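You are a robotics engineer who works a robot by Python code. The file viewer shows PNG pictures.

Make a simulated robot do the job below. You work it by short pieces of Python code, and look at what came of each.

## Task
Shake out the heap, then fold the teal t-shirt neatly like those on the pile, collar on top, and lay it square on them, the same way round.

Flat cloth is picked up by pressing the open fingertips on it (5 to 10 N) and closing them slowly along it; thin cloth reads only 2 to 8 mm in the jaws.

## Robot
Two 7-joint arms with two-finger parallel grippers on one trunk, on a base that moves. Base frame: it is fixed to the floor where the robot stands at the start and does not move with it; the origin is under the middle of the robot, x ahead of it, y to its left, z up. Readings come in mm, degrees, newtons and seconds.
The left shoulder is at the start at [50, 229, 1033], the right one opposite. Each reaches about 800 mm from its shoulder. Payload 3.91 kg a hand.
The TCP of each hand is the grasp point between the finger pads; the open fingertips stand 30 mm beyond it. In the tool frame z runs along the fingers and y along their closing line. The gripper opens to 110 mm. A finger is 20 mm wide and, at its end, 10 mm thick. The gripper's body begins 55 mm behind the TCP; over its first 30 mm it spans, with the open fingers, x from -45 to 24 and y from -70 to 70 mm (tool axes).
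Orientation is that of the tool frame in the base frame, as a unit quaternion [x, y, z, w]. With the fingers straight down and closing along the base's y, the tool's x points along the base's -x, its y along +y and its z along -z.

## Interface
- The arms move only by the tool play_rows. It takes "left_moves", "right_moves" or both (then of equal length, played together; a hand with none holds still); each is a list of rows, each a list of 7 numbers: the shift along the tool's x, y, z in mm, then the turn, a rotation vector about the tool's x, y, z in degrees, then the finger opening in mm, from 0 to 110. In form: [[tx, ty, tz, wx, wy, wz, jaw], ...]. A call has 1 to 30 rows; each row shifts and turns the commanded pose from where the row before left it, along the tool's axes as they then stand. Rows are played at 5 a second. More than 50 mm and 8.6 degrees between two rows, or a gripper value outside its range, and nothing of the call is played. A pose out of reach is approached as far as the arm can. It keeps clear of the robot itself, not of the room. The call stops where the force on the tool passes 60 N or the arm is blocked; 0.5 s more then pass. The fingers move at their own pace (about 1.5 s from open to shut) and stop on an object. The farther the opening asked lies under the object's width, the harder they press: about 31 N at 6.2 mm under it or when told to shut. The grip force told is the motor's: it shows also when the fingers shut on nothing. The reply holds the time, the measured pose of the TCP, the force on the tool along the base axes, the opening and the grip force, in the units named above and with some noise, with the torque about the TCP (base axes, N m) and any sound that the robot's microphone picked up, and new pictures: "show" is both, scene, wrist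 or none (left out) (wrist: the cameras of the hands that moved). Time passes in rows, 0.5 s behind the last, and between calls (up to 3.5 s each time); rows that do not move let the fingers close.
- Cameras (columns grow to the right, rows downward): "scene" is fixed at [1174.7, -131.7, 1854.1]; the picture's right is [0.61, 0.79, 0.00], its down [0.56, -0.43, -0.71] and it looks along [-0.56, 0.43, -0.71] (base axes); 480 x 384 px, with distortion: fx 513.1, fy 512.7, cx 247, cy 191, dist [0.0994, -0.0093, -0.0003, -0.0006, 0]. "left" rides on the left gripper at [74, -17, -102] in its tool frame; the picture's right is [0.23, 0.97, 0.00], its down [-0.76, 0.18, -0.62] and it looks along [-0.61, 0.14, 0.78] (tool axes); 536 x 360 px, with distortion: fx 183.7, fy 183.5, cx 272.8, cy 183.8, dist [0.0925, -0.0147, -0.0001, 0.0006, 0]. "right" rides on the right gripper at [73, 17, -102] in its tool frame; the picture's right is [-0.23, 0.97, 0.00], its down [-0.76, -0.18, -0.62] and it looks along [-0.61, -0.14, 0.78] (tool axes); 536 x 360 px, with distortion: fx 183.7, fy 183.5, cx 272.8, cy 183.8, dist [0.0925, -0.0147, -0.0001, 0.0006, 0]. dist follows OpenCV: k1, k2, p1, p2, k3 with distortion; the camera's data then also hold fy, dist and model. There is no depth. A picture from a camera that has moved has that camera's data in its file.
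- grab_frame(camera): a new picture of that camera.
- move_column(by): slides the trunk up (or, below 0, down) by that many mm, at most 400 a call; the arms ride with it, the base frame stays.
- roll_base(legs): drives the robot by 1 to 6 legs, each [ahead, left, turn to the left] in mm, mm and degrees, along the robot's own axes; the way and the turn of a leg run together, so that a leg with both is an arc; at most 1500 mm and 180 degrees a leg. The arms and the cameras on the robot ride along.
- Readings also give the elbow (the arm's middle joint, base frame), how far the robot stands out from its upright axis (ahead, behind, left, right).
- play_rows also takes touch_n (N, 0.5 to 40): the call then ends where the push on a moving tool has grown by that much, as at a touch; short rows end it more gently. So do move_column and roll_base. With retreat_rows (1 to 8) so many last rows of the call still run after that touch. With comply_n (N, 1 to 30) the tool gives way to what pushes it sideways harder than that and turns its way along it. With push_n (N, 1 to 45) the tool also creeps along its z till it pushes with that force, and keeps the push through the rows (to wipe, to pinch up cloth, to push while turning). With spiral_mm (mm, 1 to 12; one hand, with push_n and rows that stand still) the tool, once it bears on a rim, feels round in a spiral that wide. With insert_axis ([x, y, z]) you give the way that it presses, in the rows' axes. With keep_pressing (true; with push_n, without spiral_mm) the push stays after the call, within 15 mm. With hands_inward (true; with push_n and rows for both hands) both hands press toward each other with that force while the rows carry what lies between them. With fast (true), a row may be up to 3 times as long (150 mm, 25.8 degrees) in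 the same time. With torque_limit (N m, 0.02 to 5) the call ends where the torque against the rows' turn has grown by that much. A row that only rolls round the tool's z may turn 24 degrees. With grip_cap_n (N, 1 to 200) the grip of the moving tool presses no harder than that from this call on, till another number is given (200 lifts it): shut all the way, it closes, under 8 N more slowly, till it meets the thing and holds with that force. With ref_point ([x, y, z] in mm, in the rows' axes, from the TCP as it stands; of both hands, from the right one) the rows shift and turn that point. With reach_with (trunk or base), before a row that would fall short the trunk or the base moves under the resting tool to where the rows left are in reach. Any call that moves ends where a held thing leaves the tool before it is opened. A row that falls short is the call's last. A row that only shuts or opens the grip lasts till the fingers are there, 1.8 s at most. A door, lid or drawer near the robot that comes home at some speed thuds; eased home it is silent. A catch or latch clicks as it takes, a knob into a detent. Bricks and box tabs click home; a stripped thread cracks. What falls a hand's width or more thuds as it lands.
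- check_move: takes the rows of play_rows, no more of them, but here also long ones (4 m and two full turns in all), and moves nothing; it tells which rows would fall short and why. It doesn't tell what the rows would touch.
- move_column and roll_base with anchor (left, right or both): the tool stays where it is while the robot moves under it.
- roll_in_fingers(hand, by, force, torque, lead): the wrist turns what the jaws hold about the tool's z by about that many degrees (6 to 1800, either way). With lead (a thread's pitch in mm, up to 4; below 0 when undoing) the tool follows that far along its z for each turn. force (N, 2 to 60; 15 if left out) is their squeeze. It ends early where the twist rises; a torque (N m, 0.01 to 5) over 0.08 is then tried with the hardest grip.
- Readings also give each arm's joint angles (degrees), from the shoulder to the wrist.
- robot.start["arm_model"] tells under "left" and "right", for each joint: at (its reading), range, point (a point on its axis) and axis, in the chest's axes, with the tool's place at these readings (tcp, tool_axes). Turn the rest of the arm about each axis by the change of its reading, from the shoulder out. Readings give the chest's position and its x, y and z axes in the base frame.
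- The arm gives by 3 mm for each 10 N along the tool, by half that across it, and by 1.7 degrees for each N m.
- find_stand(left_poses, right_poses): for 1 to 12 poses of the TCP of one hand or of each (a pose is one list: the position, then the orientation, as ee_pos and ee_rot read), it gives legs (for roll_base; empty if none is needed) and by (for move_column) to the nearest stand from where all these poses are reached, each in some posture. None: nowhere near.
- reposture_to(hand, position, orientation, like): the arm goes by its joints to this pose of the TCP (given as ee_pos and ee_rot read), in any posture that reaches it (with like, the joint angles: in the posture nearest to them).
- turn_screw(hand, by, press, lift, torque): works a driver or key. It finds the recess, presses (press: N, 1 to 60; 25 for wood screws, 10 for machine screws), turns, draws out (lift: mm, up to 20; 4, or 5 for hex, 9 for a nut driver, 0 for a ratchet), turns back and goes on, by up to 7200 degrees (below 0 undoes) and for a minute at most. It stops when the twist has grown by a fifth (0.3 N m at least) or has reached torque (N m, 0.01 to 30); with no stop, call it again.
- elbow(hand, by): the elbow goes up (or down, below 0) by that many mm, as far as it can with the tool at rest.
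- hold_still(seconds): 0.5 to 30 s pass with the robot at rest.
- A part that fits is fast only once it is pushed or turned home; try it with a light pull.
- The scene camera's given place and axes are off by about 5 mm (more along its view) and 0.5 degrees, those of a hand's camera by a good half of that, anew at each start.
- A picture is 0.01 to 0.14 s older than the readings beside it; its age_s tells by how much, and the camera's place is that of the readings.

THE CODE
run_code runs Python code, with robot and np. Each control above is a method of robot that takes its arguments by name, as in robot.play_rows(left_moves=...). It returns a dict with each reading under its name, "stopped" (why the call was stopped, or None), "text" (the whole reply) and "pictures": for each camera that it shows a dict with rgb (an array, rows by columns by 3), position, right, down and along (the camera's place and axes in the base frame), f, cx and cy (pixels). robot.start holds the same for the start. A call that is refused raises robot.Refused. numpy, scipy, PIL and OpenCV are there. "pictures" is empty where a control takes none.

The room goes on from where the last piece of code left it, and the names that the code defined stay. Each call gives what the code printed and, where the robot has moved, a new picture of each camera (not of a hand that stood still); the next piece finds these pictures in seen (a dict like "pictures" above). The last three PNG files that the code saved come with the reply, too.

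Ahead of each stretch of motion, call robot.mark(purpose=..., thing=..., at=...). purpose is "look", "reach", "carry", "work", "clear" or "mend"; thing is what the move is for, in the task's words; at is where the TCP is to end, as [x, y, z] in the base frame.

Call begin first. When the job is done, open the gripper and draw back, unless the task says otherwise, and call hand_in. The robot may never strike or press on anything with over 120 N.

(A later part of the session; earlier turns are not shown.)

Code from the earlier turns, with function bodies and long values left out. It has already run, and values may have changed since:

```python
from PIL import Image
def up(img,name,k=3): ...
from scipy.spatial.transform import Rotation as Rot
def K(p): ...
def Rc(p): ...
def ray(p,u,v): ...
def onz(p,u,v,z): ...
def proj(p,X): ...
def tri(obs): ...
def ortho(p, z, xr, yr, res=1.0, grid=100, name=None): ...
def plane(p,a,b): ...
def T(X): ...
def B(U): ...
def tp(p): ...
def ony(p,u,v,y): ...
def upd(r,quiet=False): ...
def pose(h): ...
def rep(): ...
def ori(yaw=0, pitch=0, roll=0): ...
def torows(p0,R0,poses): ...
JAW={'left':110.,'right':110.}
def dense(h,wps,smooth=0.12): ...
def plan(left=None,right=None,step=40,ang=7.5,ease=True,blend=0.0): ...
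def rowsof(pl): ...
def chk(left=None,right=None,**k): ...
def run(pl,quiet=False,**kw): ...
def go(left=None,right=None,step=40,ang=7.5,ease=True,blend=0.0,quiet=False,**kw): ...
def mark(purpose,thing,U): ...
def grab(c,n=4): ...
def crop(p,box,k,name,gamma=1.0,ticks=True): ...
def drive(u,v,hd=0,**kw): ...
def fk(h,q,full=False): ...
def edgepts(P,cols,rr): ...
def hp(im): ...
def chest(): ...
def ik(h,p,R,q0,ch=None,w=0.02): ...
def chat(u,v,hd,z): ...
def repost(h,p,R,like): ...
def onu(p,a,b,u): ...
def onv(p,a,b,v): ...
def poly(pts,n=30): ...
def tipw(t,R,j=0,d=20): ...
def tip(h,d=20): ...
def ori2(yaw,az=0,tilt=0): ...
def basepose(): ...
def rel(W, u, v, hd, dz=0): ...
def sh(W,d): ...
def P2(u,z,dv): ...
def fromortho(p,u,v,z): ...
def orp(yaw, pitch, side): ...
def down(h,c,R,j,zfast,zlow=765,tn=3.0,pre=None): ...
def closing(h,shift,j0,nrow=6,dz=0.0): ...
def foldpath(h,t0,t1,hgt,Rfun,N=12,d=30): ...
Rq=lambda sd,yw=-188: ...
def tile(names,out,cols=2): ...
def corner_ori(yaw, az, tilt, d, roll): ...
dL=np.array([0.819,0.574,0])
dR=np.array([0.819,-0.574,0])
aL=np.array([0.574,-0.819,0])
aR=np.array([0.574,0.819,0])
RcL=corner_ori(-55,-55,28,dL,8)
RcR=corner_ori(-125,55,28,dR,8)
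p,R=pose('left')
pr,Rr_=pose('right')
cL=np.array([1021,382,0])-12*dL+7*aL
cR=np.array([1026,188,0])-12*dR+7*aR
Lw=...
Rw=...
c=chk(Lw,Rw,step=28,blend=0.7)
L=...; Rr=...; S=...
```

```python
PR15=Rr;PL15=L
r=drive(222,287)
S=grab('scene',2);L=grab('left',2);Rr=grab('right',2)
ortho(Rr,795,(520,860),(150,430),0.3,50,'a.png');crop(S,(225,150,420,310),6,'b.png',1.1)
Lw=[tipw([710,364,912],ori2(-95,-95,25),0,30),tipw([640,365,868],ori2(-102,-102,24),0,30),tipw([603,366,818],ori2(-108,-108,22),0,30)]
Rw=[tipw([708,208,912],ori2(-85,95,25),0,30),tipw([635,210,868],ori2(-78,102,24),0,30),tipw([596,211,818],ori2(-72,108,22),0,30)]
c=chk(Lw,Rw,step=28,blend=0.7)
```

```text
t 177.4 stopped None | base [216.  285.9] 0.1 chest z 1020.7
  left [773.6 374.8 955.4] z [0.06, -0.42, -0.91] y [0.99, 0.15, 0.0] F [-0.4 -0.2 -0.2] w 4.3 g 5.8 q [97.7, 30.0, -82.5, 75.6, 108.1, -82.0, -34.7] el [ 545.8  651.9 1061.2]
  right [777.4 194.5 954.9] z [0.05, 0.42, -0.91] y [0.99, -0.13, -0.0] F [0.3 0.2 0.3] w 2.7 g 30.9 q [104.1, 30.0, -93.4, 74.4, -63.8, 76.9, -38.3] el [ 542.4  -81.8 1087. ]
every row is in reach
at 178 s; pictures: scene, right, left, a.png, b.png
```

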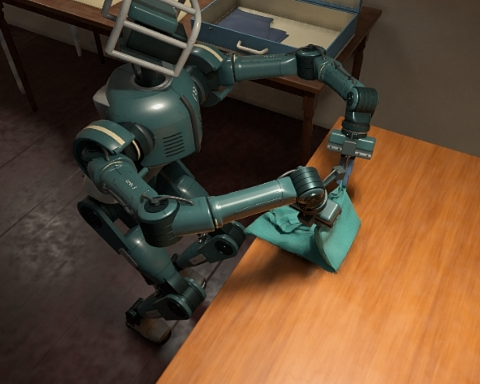

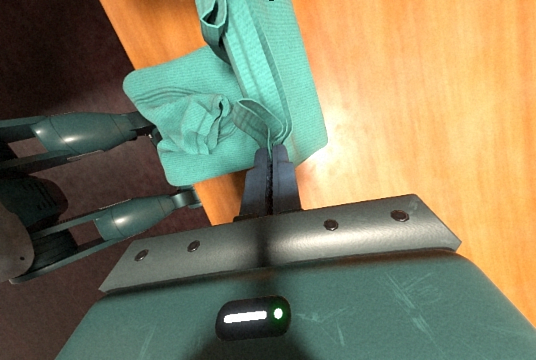

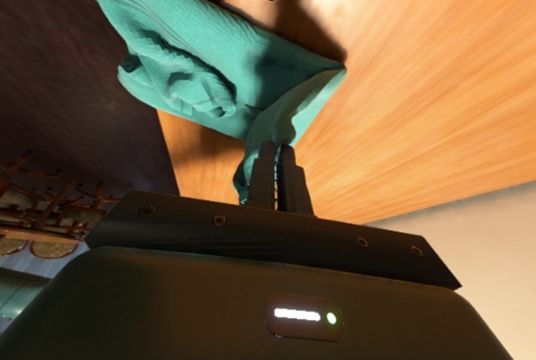

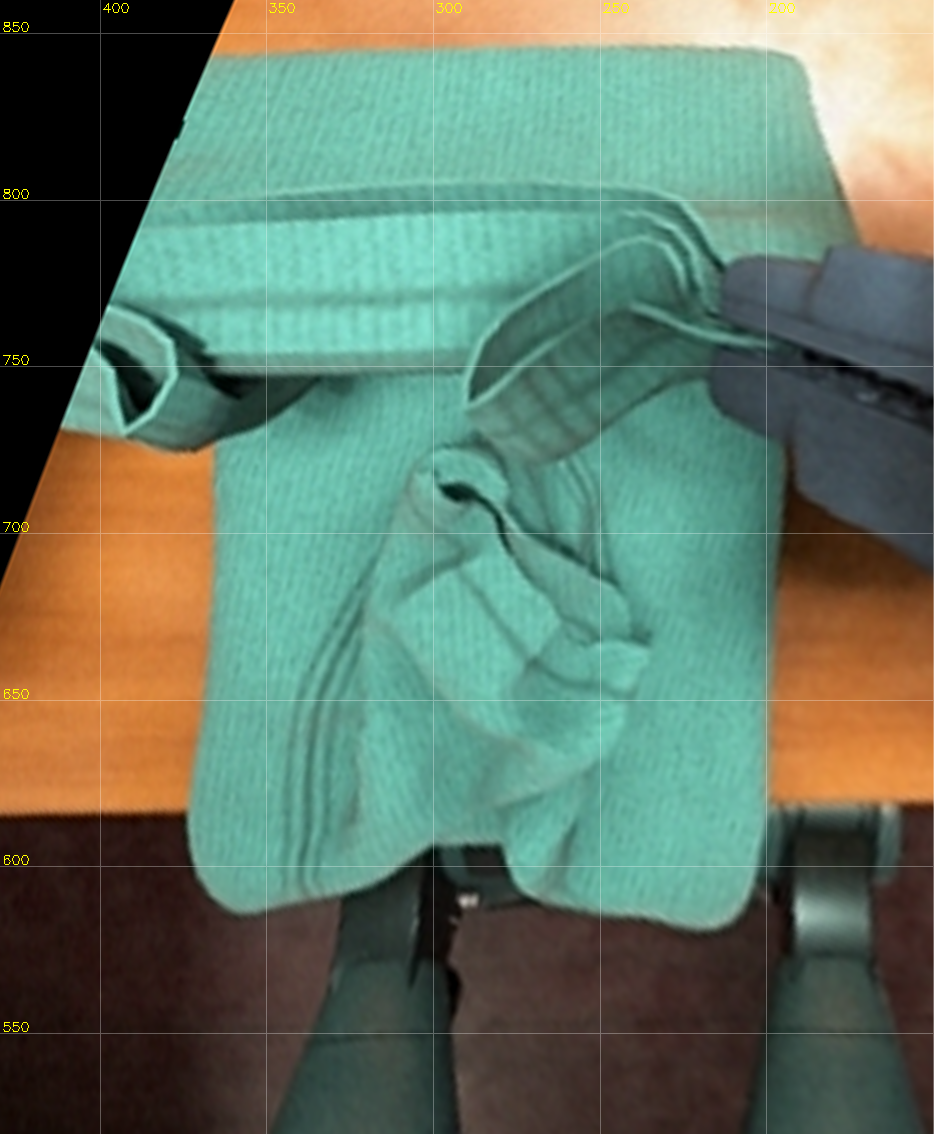

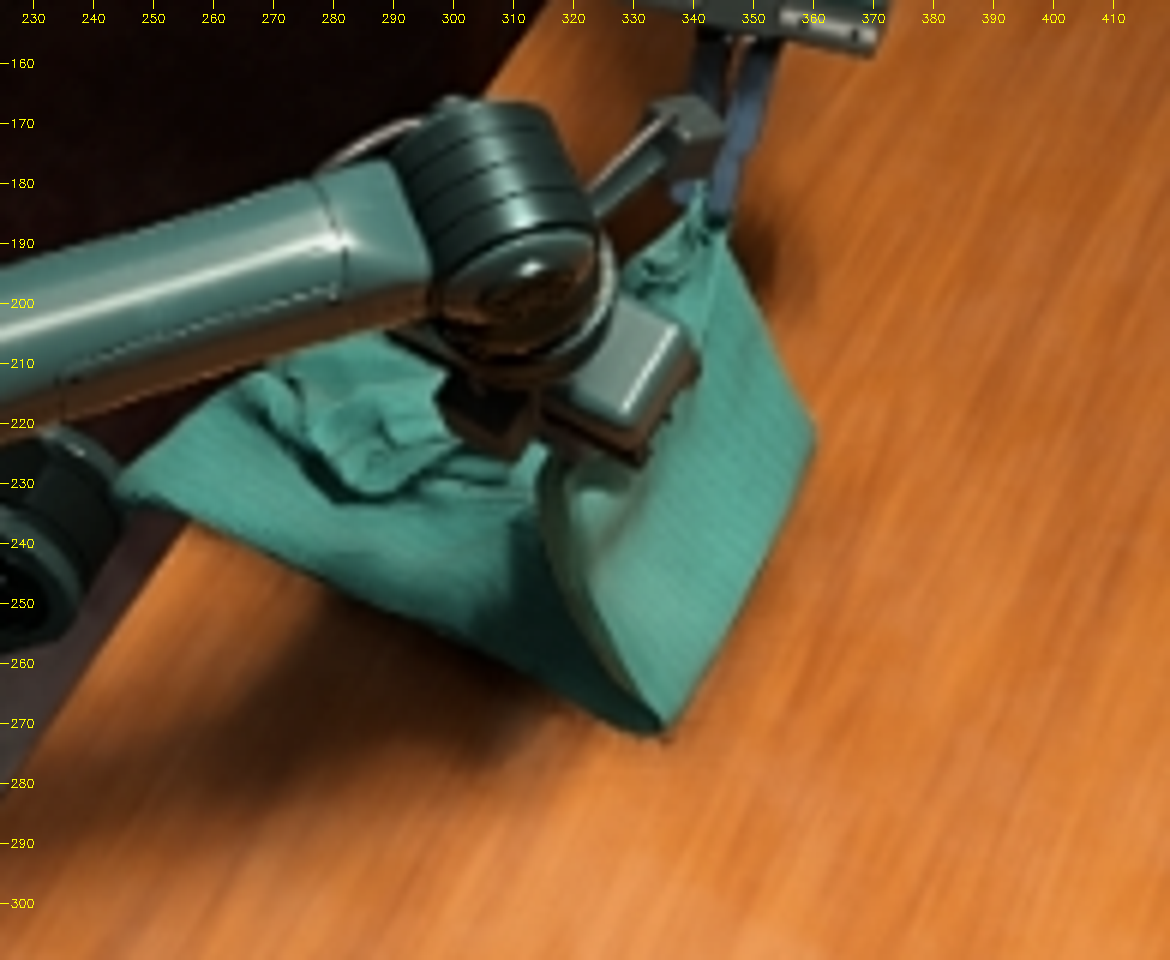

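```python
Lw=[tipw([765,364,972],ori2(-88,-88,25),0,30),tipw([715,364,958],ori2(-93,-93,25),0,30),tipw([662,365,918],ori2(-98,-98,25),0,30),tipw([626,365,868],ori2(-102,-102,24),0,30)]
Rw=[tipw([765,207,974],ori2(-92,88,25),0,30),tipw([713,208,960],ori2(-87,93,25),0,30),tipw([660,208,920],ori2(-82,98,25),0,30),tipw([623,209,868],ori2(-78,102,24),0,30)]
c=chk(Lw,Rw,step=25,blend=0.7)
if 'every row' in c['text']:
    r=go(Lw,Rw,step=25,blend=0.7)
    S=grab('scene',2);L=grab('left',2);Rr=grab('right',2)
    ortho(Rr,795,(520,860),(150,430),0.3,50,'a.png');crop(S,(215,150,400,310),6,'b.png',1.1);crop(L,(60,0,536,230),3,'c.png',0.7)
```

```text
every row is in reach
t 181.1 stopped None | base [221.4 284.5] -0.1 chest z 1020.6
  left [628.2 377.2 895.6] z [-0.09, -0.4, -0.91] y [0.98, -0.21, -0.0] F [ 0.   0.1 -0.2] w 4.3 g 6.1 q [91.4, 44.3, -82.7, 109.9, 108.3, -77.9, -36.8] el [ 505.6  716.5 1029. ]
  right [626.7 197.  895.1] z [-0.09, 0.4, -0.91] y [0.98, 0.21, -0.0] F [ 0.4  0.6 -0.1] w 2.7 g 30.9 q [100.4, 44.2, -93.7, 110.5, -67.2, 71.4, -37.9] el [ 504.2 -145.8 1062. ]
["left joints allow a turn about the tool's z of: [130.0, -240.0]", "right joints allow a turn about the tool's z of: [240.0, -140.0]"]
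at 181 s; pictures: scene, right, left, a.png, b.png, c.png
```

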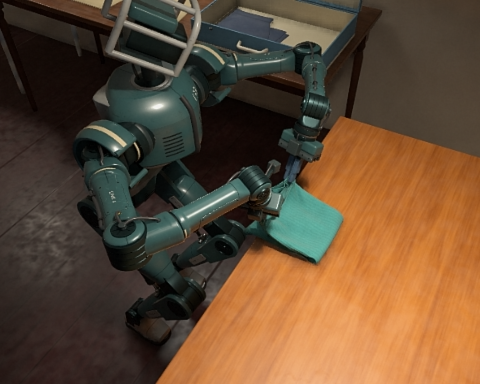

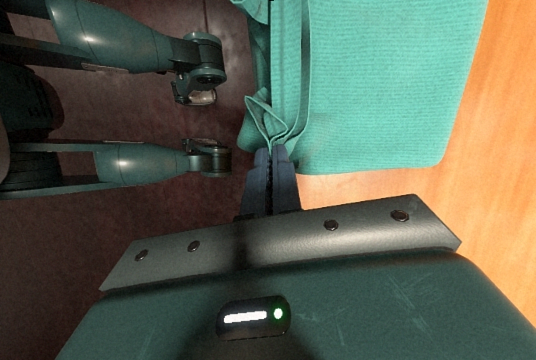

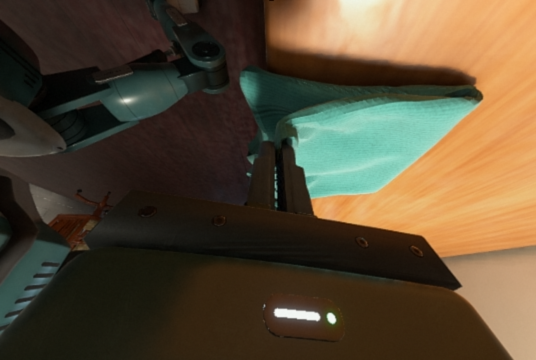

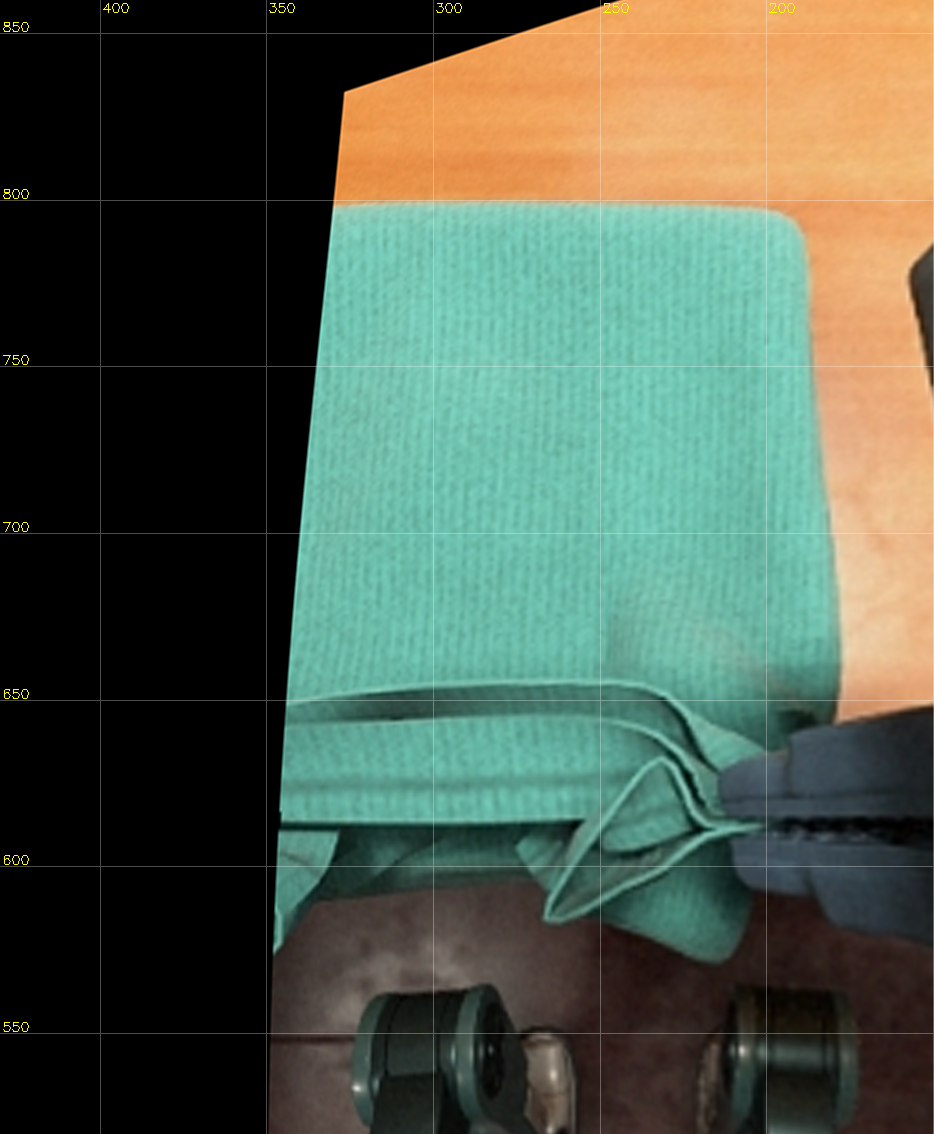

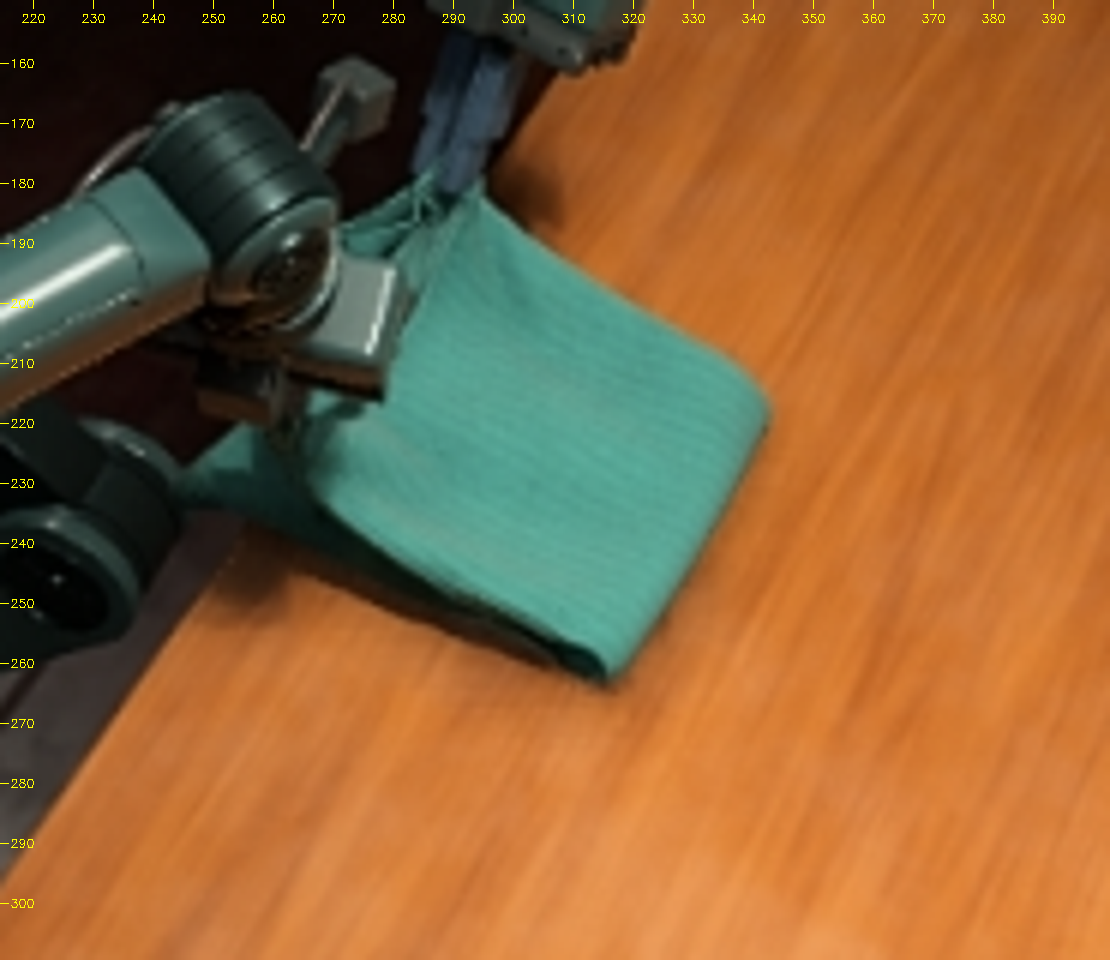

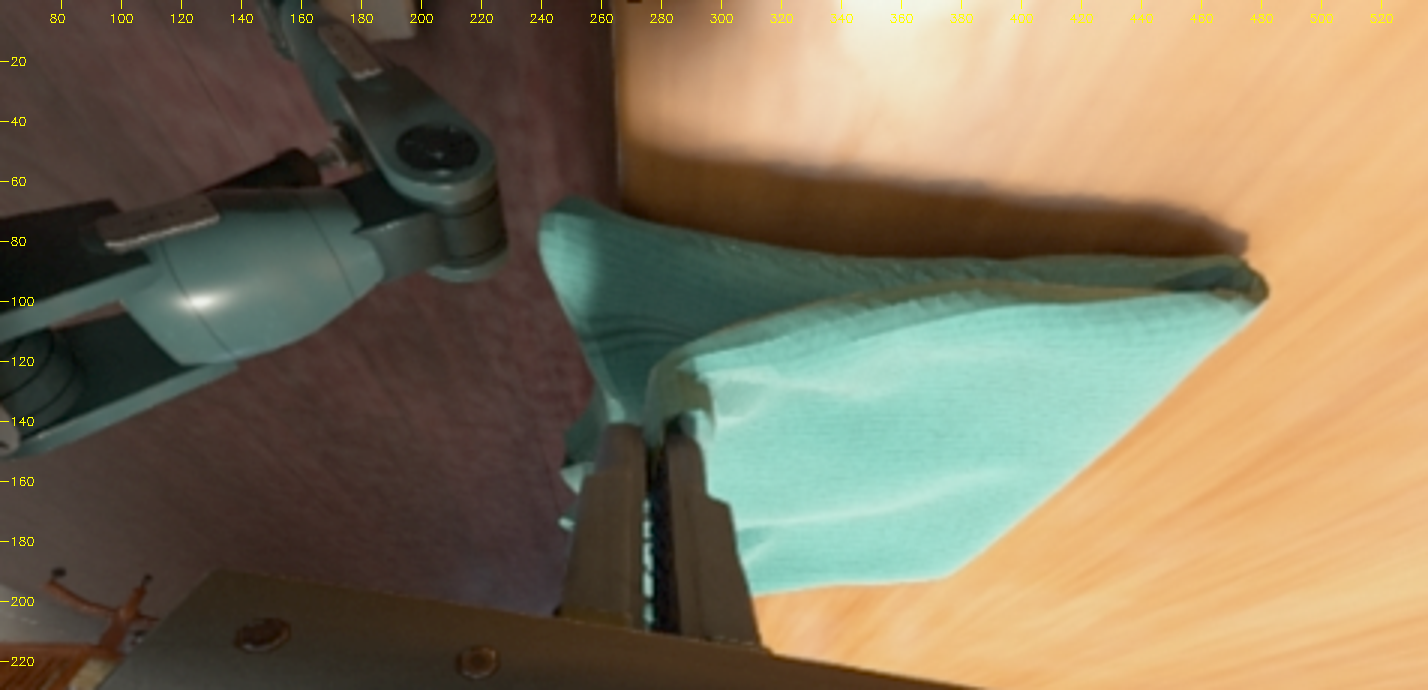

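```python
Lw=[tipw([608,365,838],ori2(-98,-45,25),0,30),tipw([597,365,812],ori2(-95,-20,32),0,30)]
Rw=[tipw([604,210,838],ori2(-82,45,25),0,30),tipw([592,211,812],ori2(-85,20,32),0,30)]
c=chk(Lw,Rw,step=15,blend=0.7)
r=go(Lw,Rw,step=15,blend=0.7,quiet=True)
Rr=grab('right',1);L=grab('left',1);crop(L,(160,40,536,230),2,'a1.png',0.7);crop(Rr,(160,0,536,190),2,'a2.png',1.0)
r=upd(robot.play_rows(left_moves=[[0,0,0,0,0,0,18]],right_moves=[[0,0,0,0,0,0,18]]),True);JAW['left']=JAW['right']=18
RgL=ori2(-100,-12,58);RgR=ori2(-80,12,58)
Lw=[tipw([568,367,818],ori2(-95,-18,38),20,30),tipw([520,370,825],RgL,50,30)]
Rw=[tipw([562,209,818],ori2(-85,18,38),20,30),tipw([515,204,825],RgR,50,30)]
c=chk(Lw,Rw,step=20,blend=0.7)
mark('reach','folded teal t-shirt',[575,355,805])
r=go(Lw,Rw,step=20,blend=0.7)
S=grab('scene',3);L=grab('left',2);Rr=grab('right',2)
crop(L,(160,40,536,230),2,'b1.png',0.7);crop(Rr,(160,0,536,190),2,'b2.png',1.0);tile(['a1.png','a2.png','b1.png','b2.png'],'a.png')
ortho(S,800,(500,860),(120,460),0.35,50,'b.png');crop(S,(215,160,380,290),7,'c.png',1.1)
```

```text
every row is in reach
left hand would fall short: row 2, 3, 4, 5, 6 (row 2: joint 4 at its end (1 is at the shoulder); short by 15.0 mm and 3.0 degrees; no clear posture reaches the last pose from here; it does with the base -71.0 mm ahead and 71.0 to the left; with reach_with the robot looks for a place from which the rows are in reach)
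right hand would fall short: row 2, 3, 4, 5, 6 (row 2: joint 4 at its end (1 is at the shoulder); short by 17.0 mm and 3.0 degrees; no clear posture reaches the last pose from here; it does with the base -71.0 mm ahead and -71.0 to the left; with reach_with the robot looks for a place from which the rows are in reach)
t 189.3 stopped None | base [221.4 284.5] -0.1 chest z 1020.4
  left [570.  370.5 838.8] z [0.53, -0.18, -0.83] y [0.84, -0.03, 0.55] F [ 0.4  0.7 -0.1] w 18.3 g 0.1 q [89.7, 40.4, -96.3, 143.8, 50.2, -84.2, 11.4] el [ 518.1  700.2 1017.1]
  right [566.7 205.  838.8] z [0.53, 0.18, -0.83] y [0.84, 0.04, 0.54] F [0.  0.9 1.8] w 18.3 g 0.0 q [102.5, 37.0, -108.0, 143.8, -127.5, 76.4, 19.2] el [ 525.3 -114.6 1071.1]
['left hand out of reach, approached as far as the arm can: row 2 (row 2: joint 4 at its end (1 is at the shoulder); short by 15.0 mm and 3.0 degrees)', 'right hand out of reach, approached as far as the arm can: row 2 (row 2: joint 4 at its end (1 is at the shoulder); short by 17.0 mm and 3.0 degrees)', "left joints allow a turn about the tool's z of: [230.0, -190.0]", "right joints allow a turn about the tool's z of: [190.0, -240.0]"]
at 189 s; pictures: scene, right, left, a.png, b.png, c.png
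```

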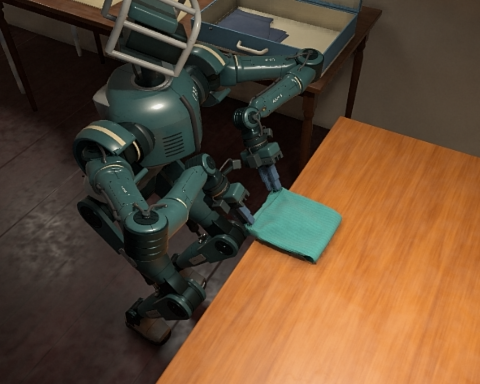

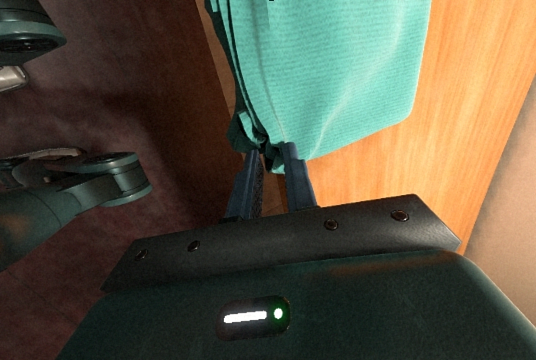

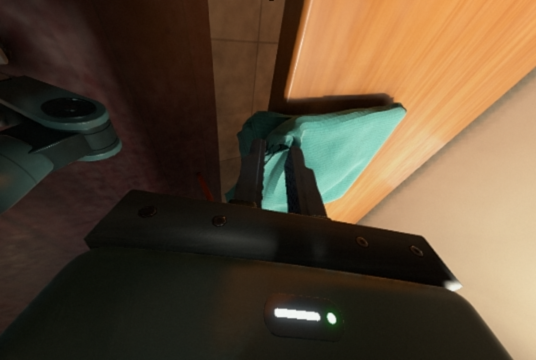

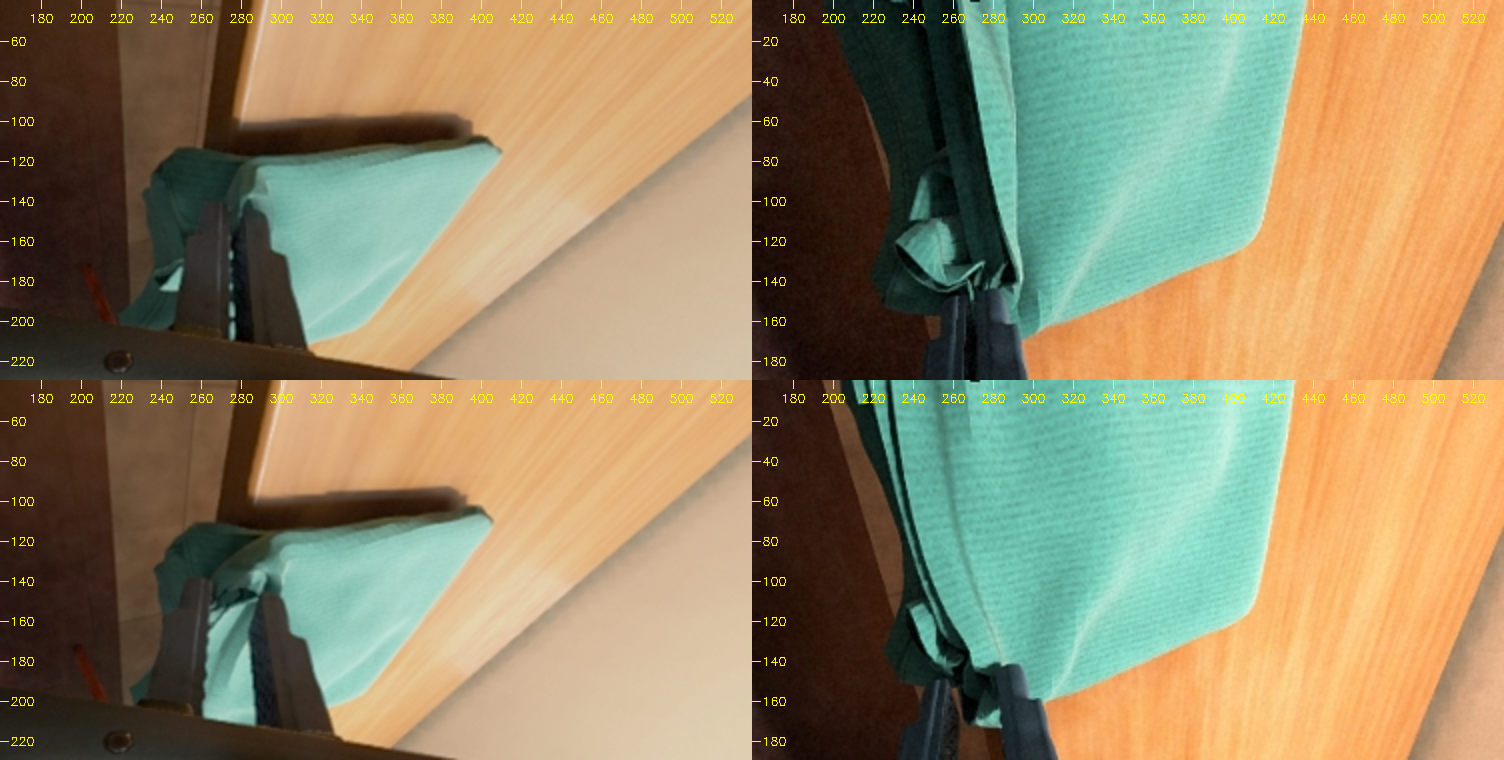

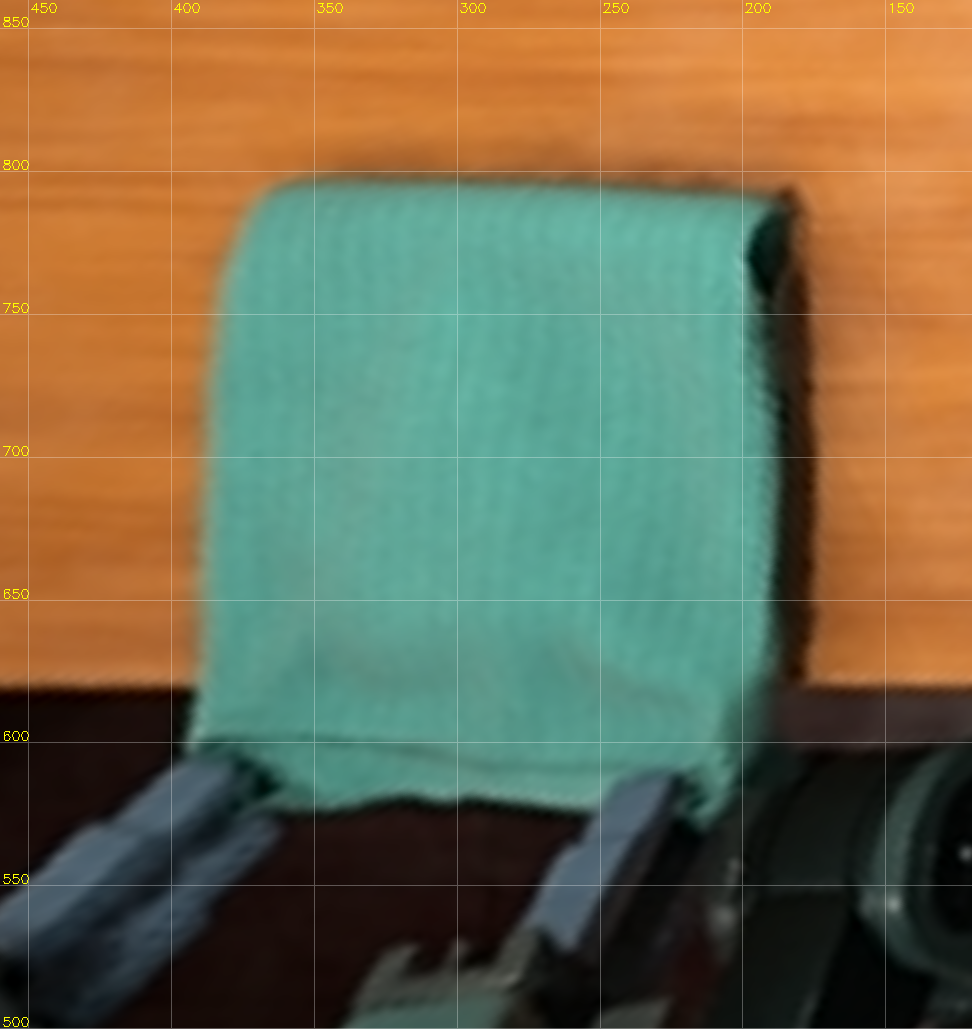

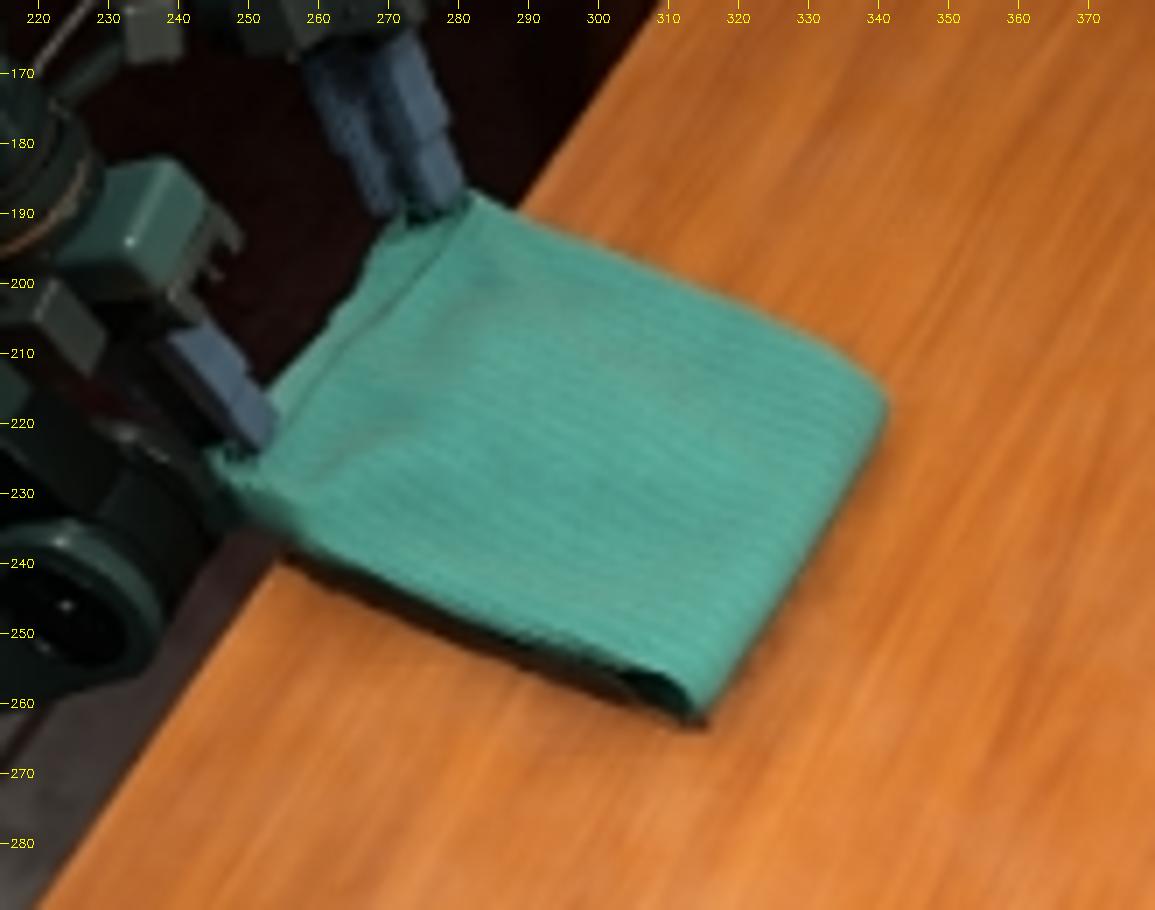

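```python
r=drive(110,285)
RgL=ori2(-98,-10,62);RgR=ori2(-82,10,62)
Lw=[tipw([505,362,805],RgL,64,30)]
Rw=[tipw([505,214,805],RgR,64,30)]
c=chk(Lw,Rw,step=25)
if 'every row' in c['text']:
    r=go(Lw,Rw,step=25)
S=grab('scene',3);L=grab('left',3);Rr=grab('right',3)
crop(L,(170,60,420,260),5,'a.png',0.7);crop(Rr,(150,0,400,200),5,'b.png',0.7);crop(S,(215,160,380,290),7,'c.png',0.9)
```

```text
t 190.7 stopped None | base [108.5 284.2] 0.5 chest z 1020.4
  left [459.2 371.4 839. ] z [0.54, -0.18, -0.83] y [0.84, -0.03, 0.55] F [ 0.5  0.7 -0.2] w 18.3 g 0.1 q [89.7, 40.5, -96.3, 143.8, 50.2, -84.1, 11.4] el [ 406.5  700.3 1017. ]
  right [456.5 205.7 838.4] z [0.53, 0.18, -0.83] y [0.84, 0.04, 0.54] F [-0.   0.4  2. ] w 18.3 g 0.1 q [102.5, 36.9, -108.0, 143.8, -127.4, 76.4, 19.2] el [ 416.3 -114.7 1071. ]
left hand would fall short: row 2, 3, 4 (row 2: joint 4 at its end (1 is at the shoulder); short by 5.0 mm and 6.0 degrees; the last pose is in reach with the trunk moved by 50.0 mm; with reach_with the robot looks for a place from which the rows are in reach)
right hand would fall short: row 2, 3, 4 (row 2: joint 4 at its end (1 is at the shoulder); short by 5.0 mm and 6.0 degrees; another posture of the arm reaches the last pose; with reach_with the robot looks for a place from which the rows are in reach)
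at 191 s; pictures: scene, right, left, a.png, b.png, c.png
```

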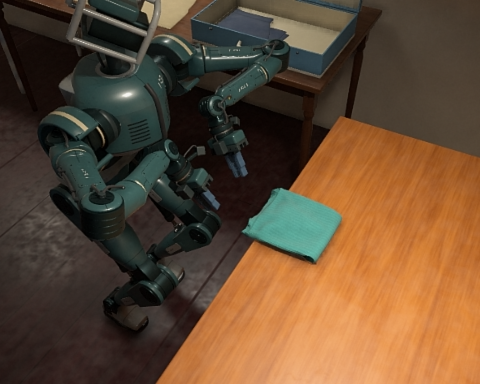

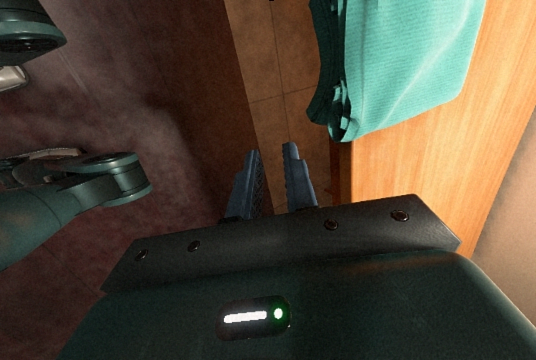

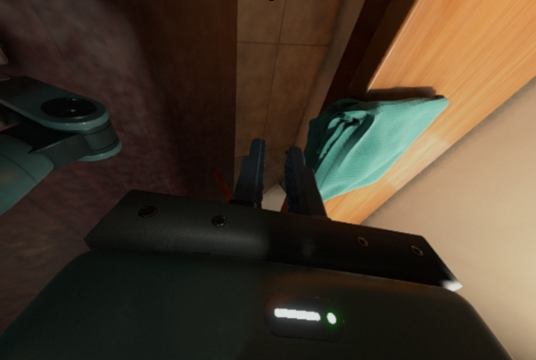

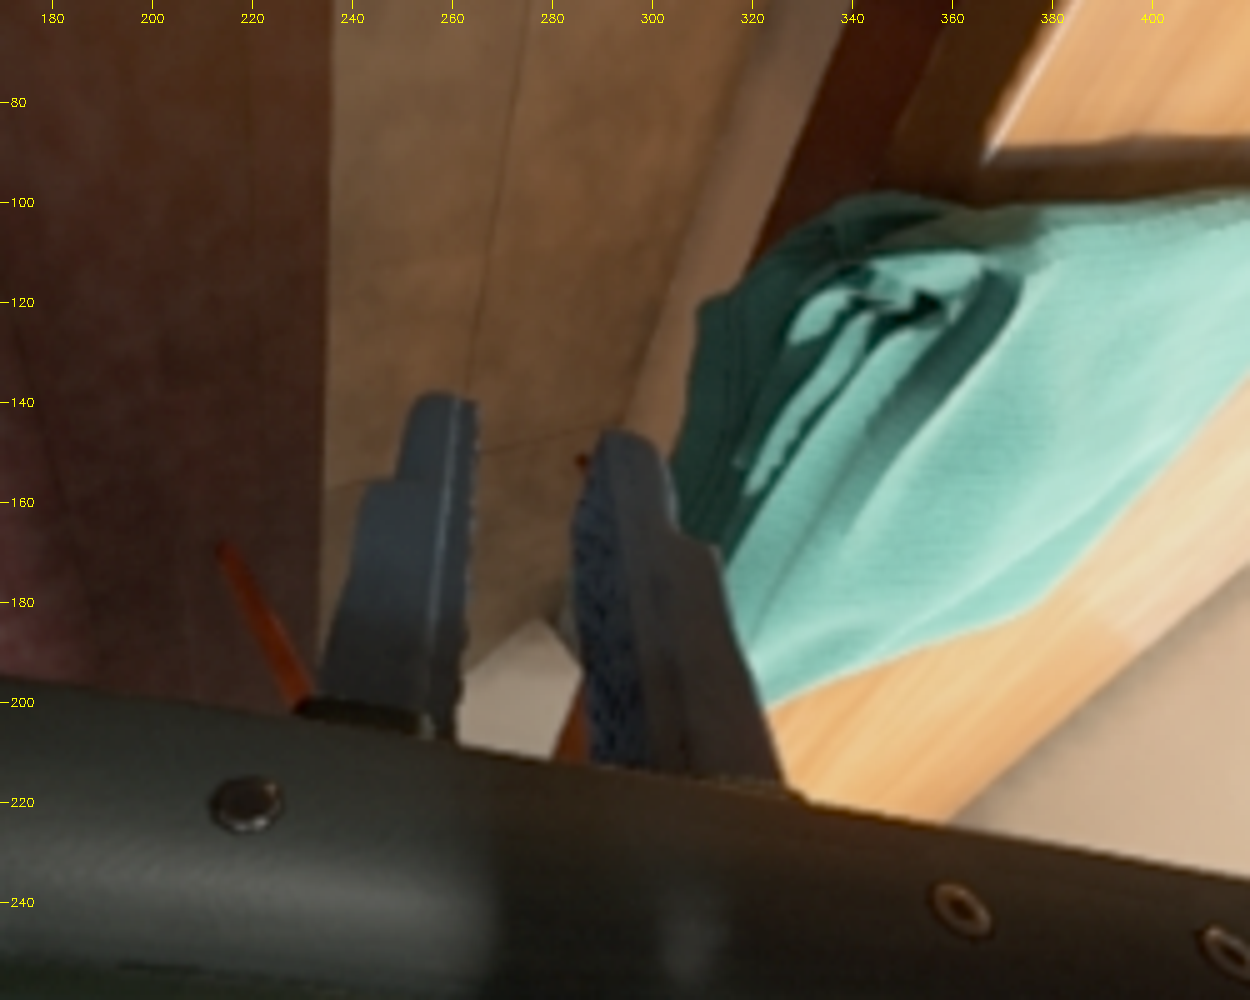

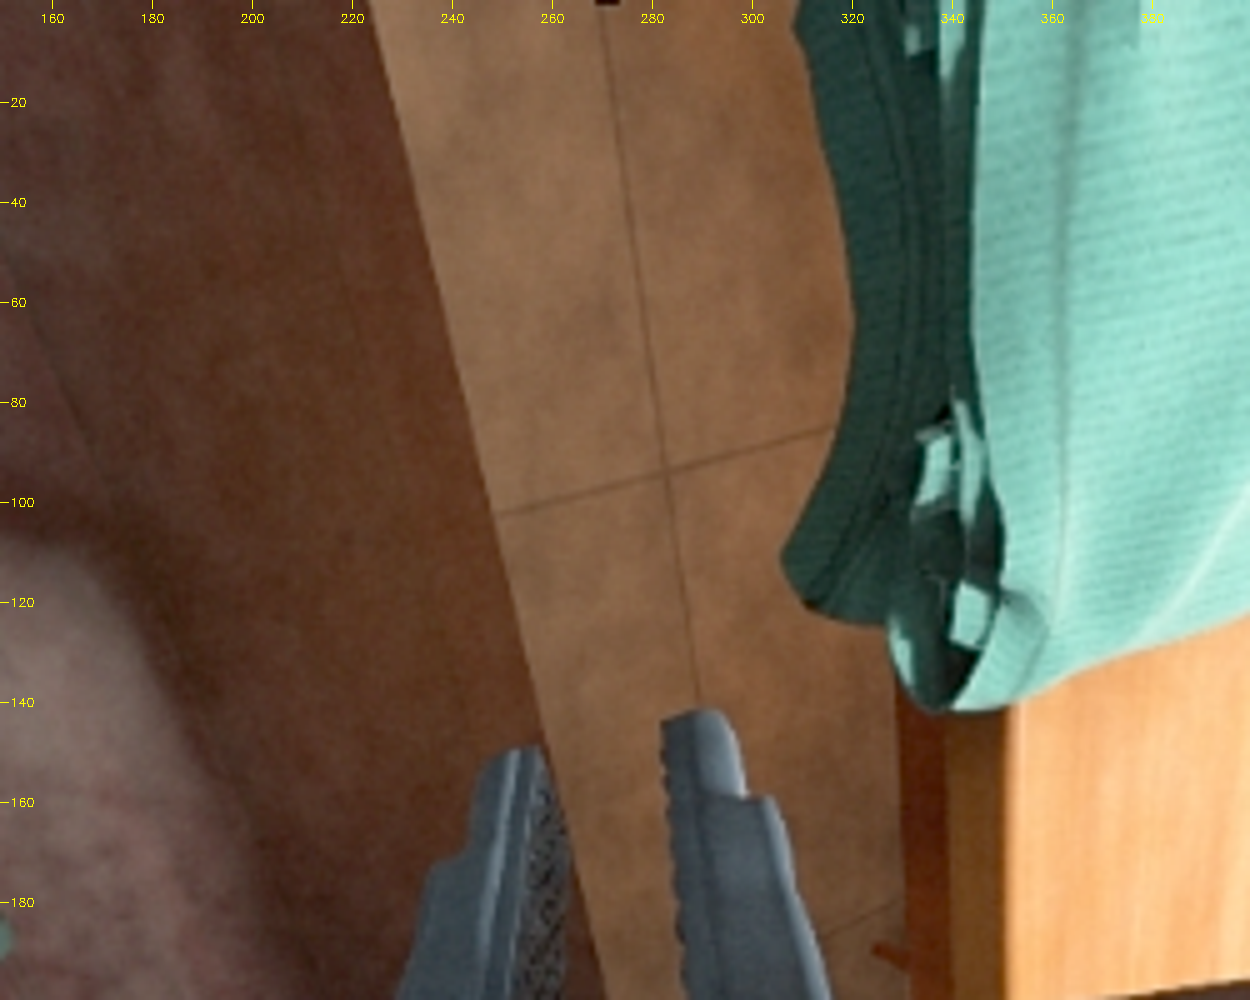

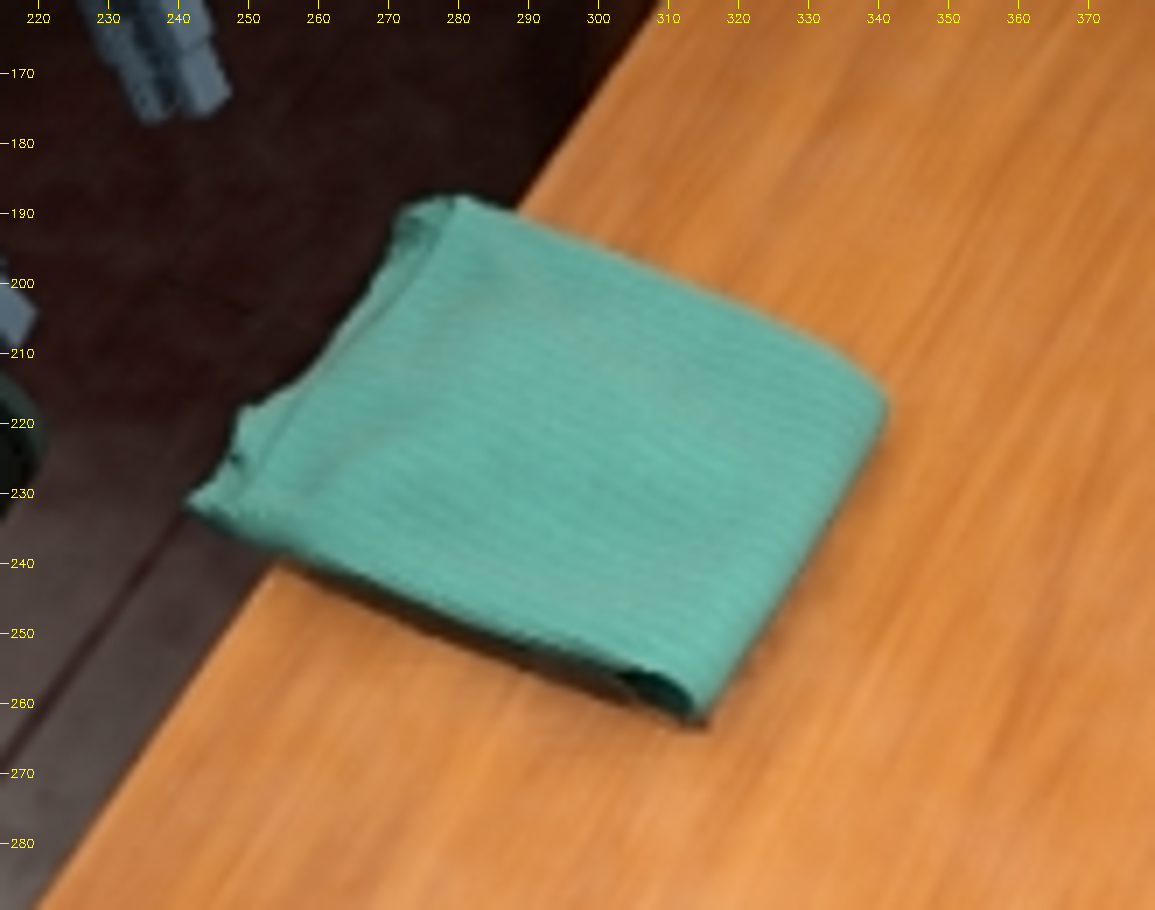

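```python
PS16=S;PL16=L;PR16=Rr
print('L neck',tri([(Rr,308.5,5),(L,309,120)]))
print('R neck',[onv(Rr,306,112,v) for v in (215,222,230)],[onu(Rr,306,112,u) for u in (575,585,595)])
print('R corner',tri([(Rr,328,127),(S,241.5,231)]),tri([(Rr,338,141),(S,243,233)]))
print('R hem',tri([(Rr,349,119),(S,248.5,225)]))
print('L hem',tri([(L,366,111),(S,278,188)]),tri([(L,345,112),(S,271.5,190)]))
print('L shoulder',[onv(L,338,100,v) for v in (365,372,378)],[onv(L,317,117,v) for v in (340,350)])
print('edge',onz(L,367,91,779),onz(Rr,351,160,779),[onu(L,350,90,610),onu(Rr,339,160,610)])
def nice(Lw,Rw,**k):
    return 'every row' in chk(Lw,Rw,**k)['text']
RgL=ori2(-98,-8,74);RgR=ori2(-82,8,74)
Lw=[tipw([535,362,800],ori2(-96,-14,52),60,30),tipw([548,362,790],RgL,84,30),tipw([600,356,780],RgL,84,30)]
Rw=[tipw([535,210,800],ori2(-84,14,52),60,30),tipw([545,210,790],RgR,84,30),tipw([600,217,780],RgR,84,30)]
print(nice(Lw,Rw,step=25,blend=0.7))
```

```text
L neck (array([599.6, 327.1, 724.3]), [2.7, 2.7])
R neck [array([601.2, 215. , 698.5]), array([570.7, 222. , 736.9]), array([535.8, 230. , 780.7])] [array([575. , 221. , 731.4]), array([585. , 218.7, 718.9]), array([595. , 216.4, 706.3])]
R corner (array([567.6, 205.7, 777.8]), [0.4, 0.4]) (array([576.7, 190.8, 787.1]), [3.5, 3.5])
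R hem (array([581.2, 214.8, 798.2]), [3.2, 3.2])
L hem (array([591.9, 383.2, 802.4]), [1.1, 1.1]) (array([574.6, 377.8, 791.1]), [1.9, 1.9])
L shoulder [array([620. , 365. , 745.3]), array([604. , 372. , 756.8]), array([590.3, 378. , 766.6])] [array([600.5, 340. , 739.2]), array([583.9, 350. , 752.7])]
edge [615.3 391.5 779. ] [605.7 151.1 779. ] [array([610. , 385.5, 761.9]), array([610. , 144. , 754.3])]
right hand would fall short: row 5, 6, 7, 9 (row 5: joint 3, 5 at its end (1 is at the shoulder); short by 3.0 mm and 3.0 degrees; another posture of the arm reaches the last pose; with reach_with the robot looks for a place from which the rows are in reach)
False
at 191 s; pictures: scene
```

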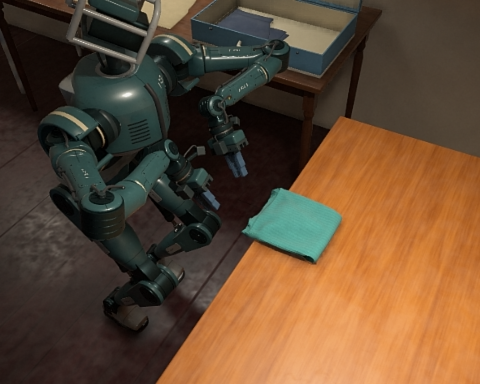

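```python
def scoop(az,tilt,j=80):
    RL=ori2(-90-az,-az,tilt);RR=ori2(-90+az,az,tilt)
    a=np.array([np.cos(np.radians(az)),np.sin(np.radians(az)),0]);m=np.array([1,-1,1])
    gL=np.array([603,358,772.]);gR=np.array([603,213,768.])
    Lw=[tipw(gL-70*a*m+[0,0,22],ori2(-90-az*.8,-az,52),55,30),tipw(gL-55*a*m+[0,0,4],RL,j,30),tipw(gL,RL,j,30)]
    Rw=[tipw(gR-70*a+[0,0,22],ori2(-90+az*.8,az,52),55,30),tipw(gR-55*a+[0,0,4],RR,j,30),tipw(gR,RR,j,30)]
    return Lw,Rw
for az,tilt in [(20,72),(30,72),(20,65),(30,65),(40,72),(30,80)]:
    print(az,tilt,end=' ');nice(*scoop(az,tilt),step=25,blend=0.7)
for az in (10,25):
  for q0 in ([102,37,-108,140,-127,76,19],[20,30,-40,120,-100,30,0],[20,30,-40,120,60,-30,170],[0,30,-20,110,0,-30,-90]):
    print(az,ik('right',*scoop(az,72)[1][-1][:2],q0))
```

```text
20 72 right hand would fall short: row 4, 5, 6, 7 (row 4: joint 5 at its end (1 is at the shoulder); short by 10.0 mm and 5.0 degrees; another posture of the arm reaches the last pose; with reach_with the robot looks for a place from which the rows are in reach)
30 72 every row is in reach
20 65 right hand would fall short: row 4, 5, 6 (row 4: joint 5 at its end (1 is at the shoulder); short by 11.0 mm and 5.0 degrees; another posture of the arm reaches the last pose; with reach_with the robot looks for a place from which the rows are in reach)
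30 65 every row is in reach
40 72 every row is in reach
30 80 every row is in reach
10 (array([ 108.4,    3.4, -145. ,  122.8, -162. ,   85.4,   55.8]), 27.0, array([ 460.4,   50.4, 1102.9]))
10 (array([ -14.7,  -21. ,   -5.8,  122.6, -162. ,   38.1, -127.6]), 31.0, array([106.6, 168.4, 736.1]))
10 (array([ 18.2,  28.9, -53.5, 123.7, -25.3, -64.2, 148.8]), 0.0, array([260.1, -79.9, 759.1]))
10 (array([  66.3,   37. , -105.3,  123.8,  -16.5,  -79.9, -170. ]), 0.0, array([ 397. , -114.5,  911.5]))
25 (array([  -8.4,  -13.4,   -6.6,  124.3, -162. ,   51.6, -121.6]), 0.3, array([136.1, 129.5, 719.7]))
25 (array([  -8.5,  -13.5,   -6.5,  124.3, -162. ,   51.7, -121.7]), 0.2, array([136. , 130.2, 719.9]))
25 (array([ 16.3,  37.1, -46.9, 124.4,  -8.2, -45.7, 137.7]), 0.0, array([ 246.8, -119.2,  778.4]))
25 (array([  70.2,   46.6, -108.4,  124.4,  -20.8,  -57.1, -170. ]), 0.0, array([ 373.2, -155.6,  937.7]))
at 191 s; pictures: scene
```

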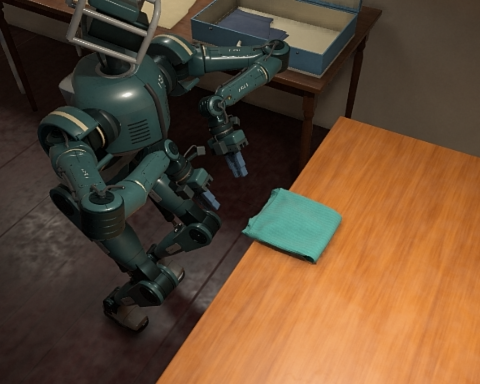

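```python
print(pose('left')); print(pose('right')); print(basepose())
PS=grab('scene',1); PLa=grab('left',1); PRa=grab('right',1)
from PIL import Image
Image.fromarray(PS['rgb']).resize((960,768),Image.LANCZOS).save('s.png')
Image.fromarray(PLa['rgb']).resize((1072,720),Image.LANCZOS).save('l.png')
Image.fromarray(PRa['rgb']).resize((1072,720),Image.LANCZOS).save('r.png')
```

```text
(array([459.2, 371.4, 839. ]), array([[ 0.1,  0.8,  0.5],
       [ 1. , -0. , -0.2],
       [-0.1,  0.5, -0.8]]))
(array([456.5, 205.7, 838.4]), array([[-0.1,  0.8,  0.5],
       [ 1. ,  0. ,  0.2],
       [ 0.1,  0.5, -0.8]]))
(array([108.5, 284.2,   0. ]), np.float64(0.5))
at 191 s; pictures: s.png, l.png, r.png
```

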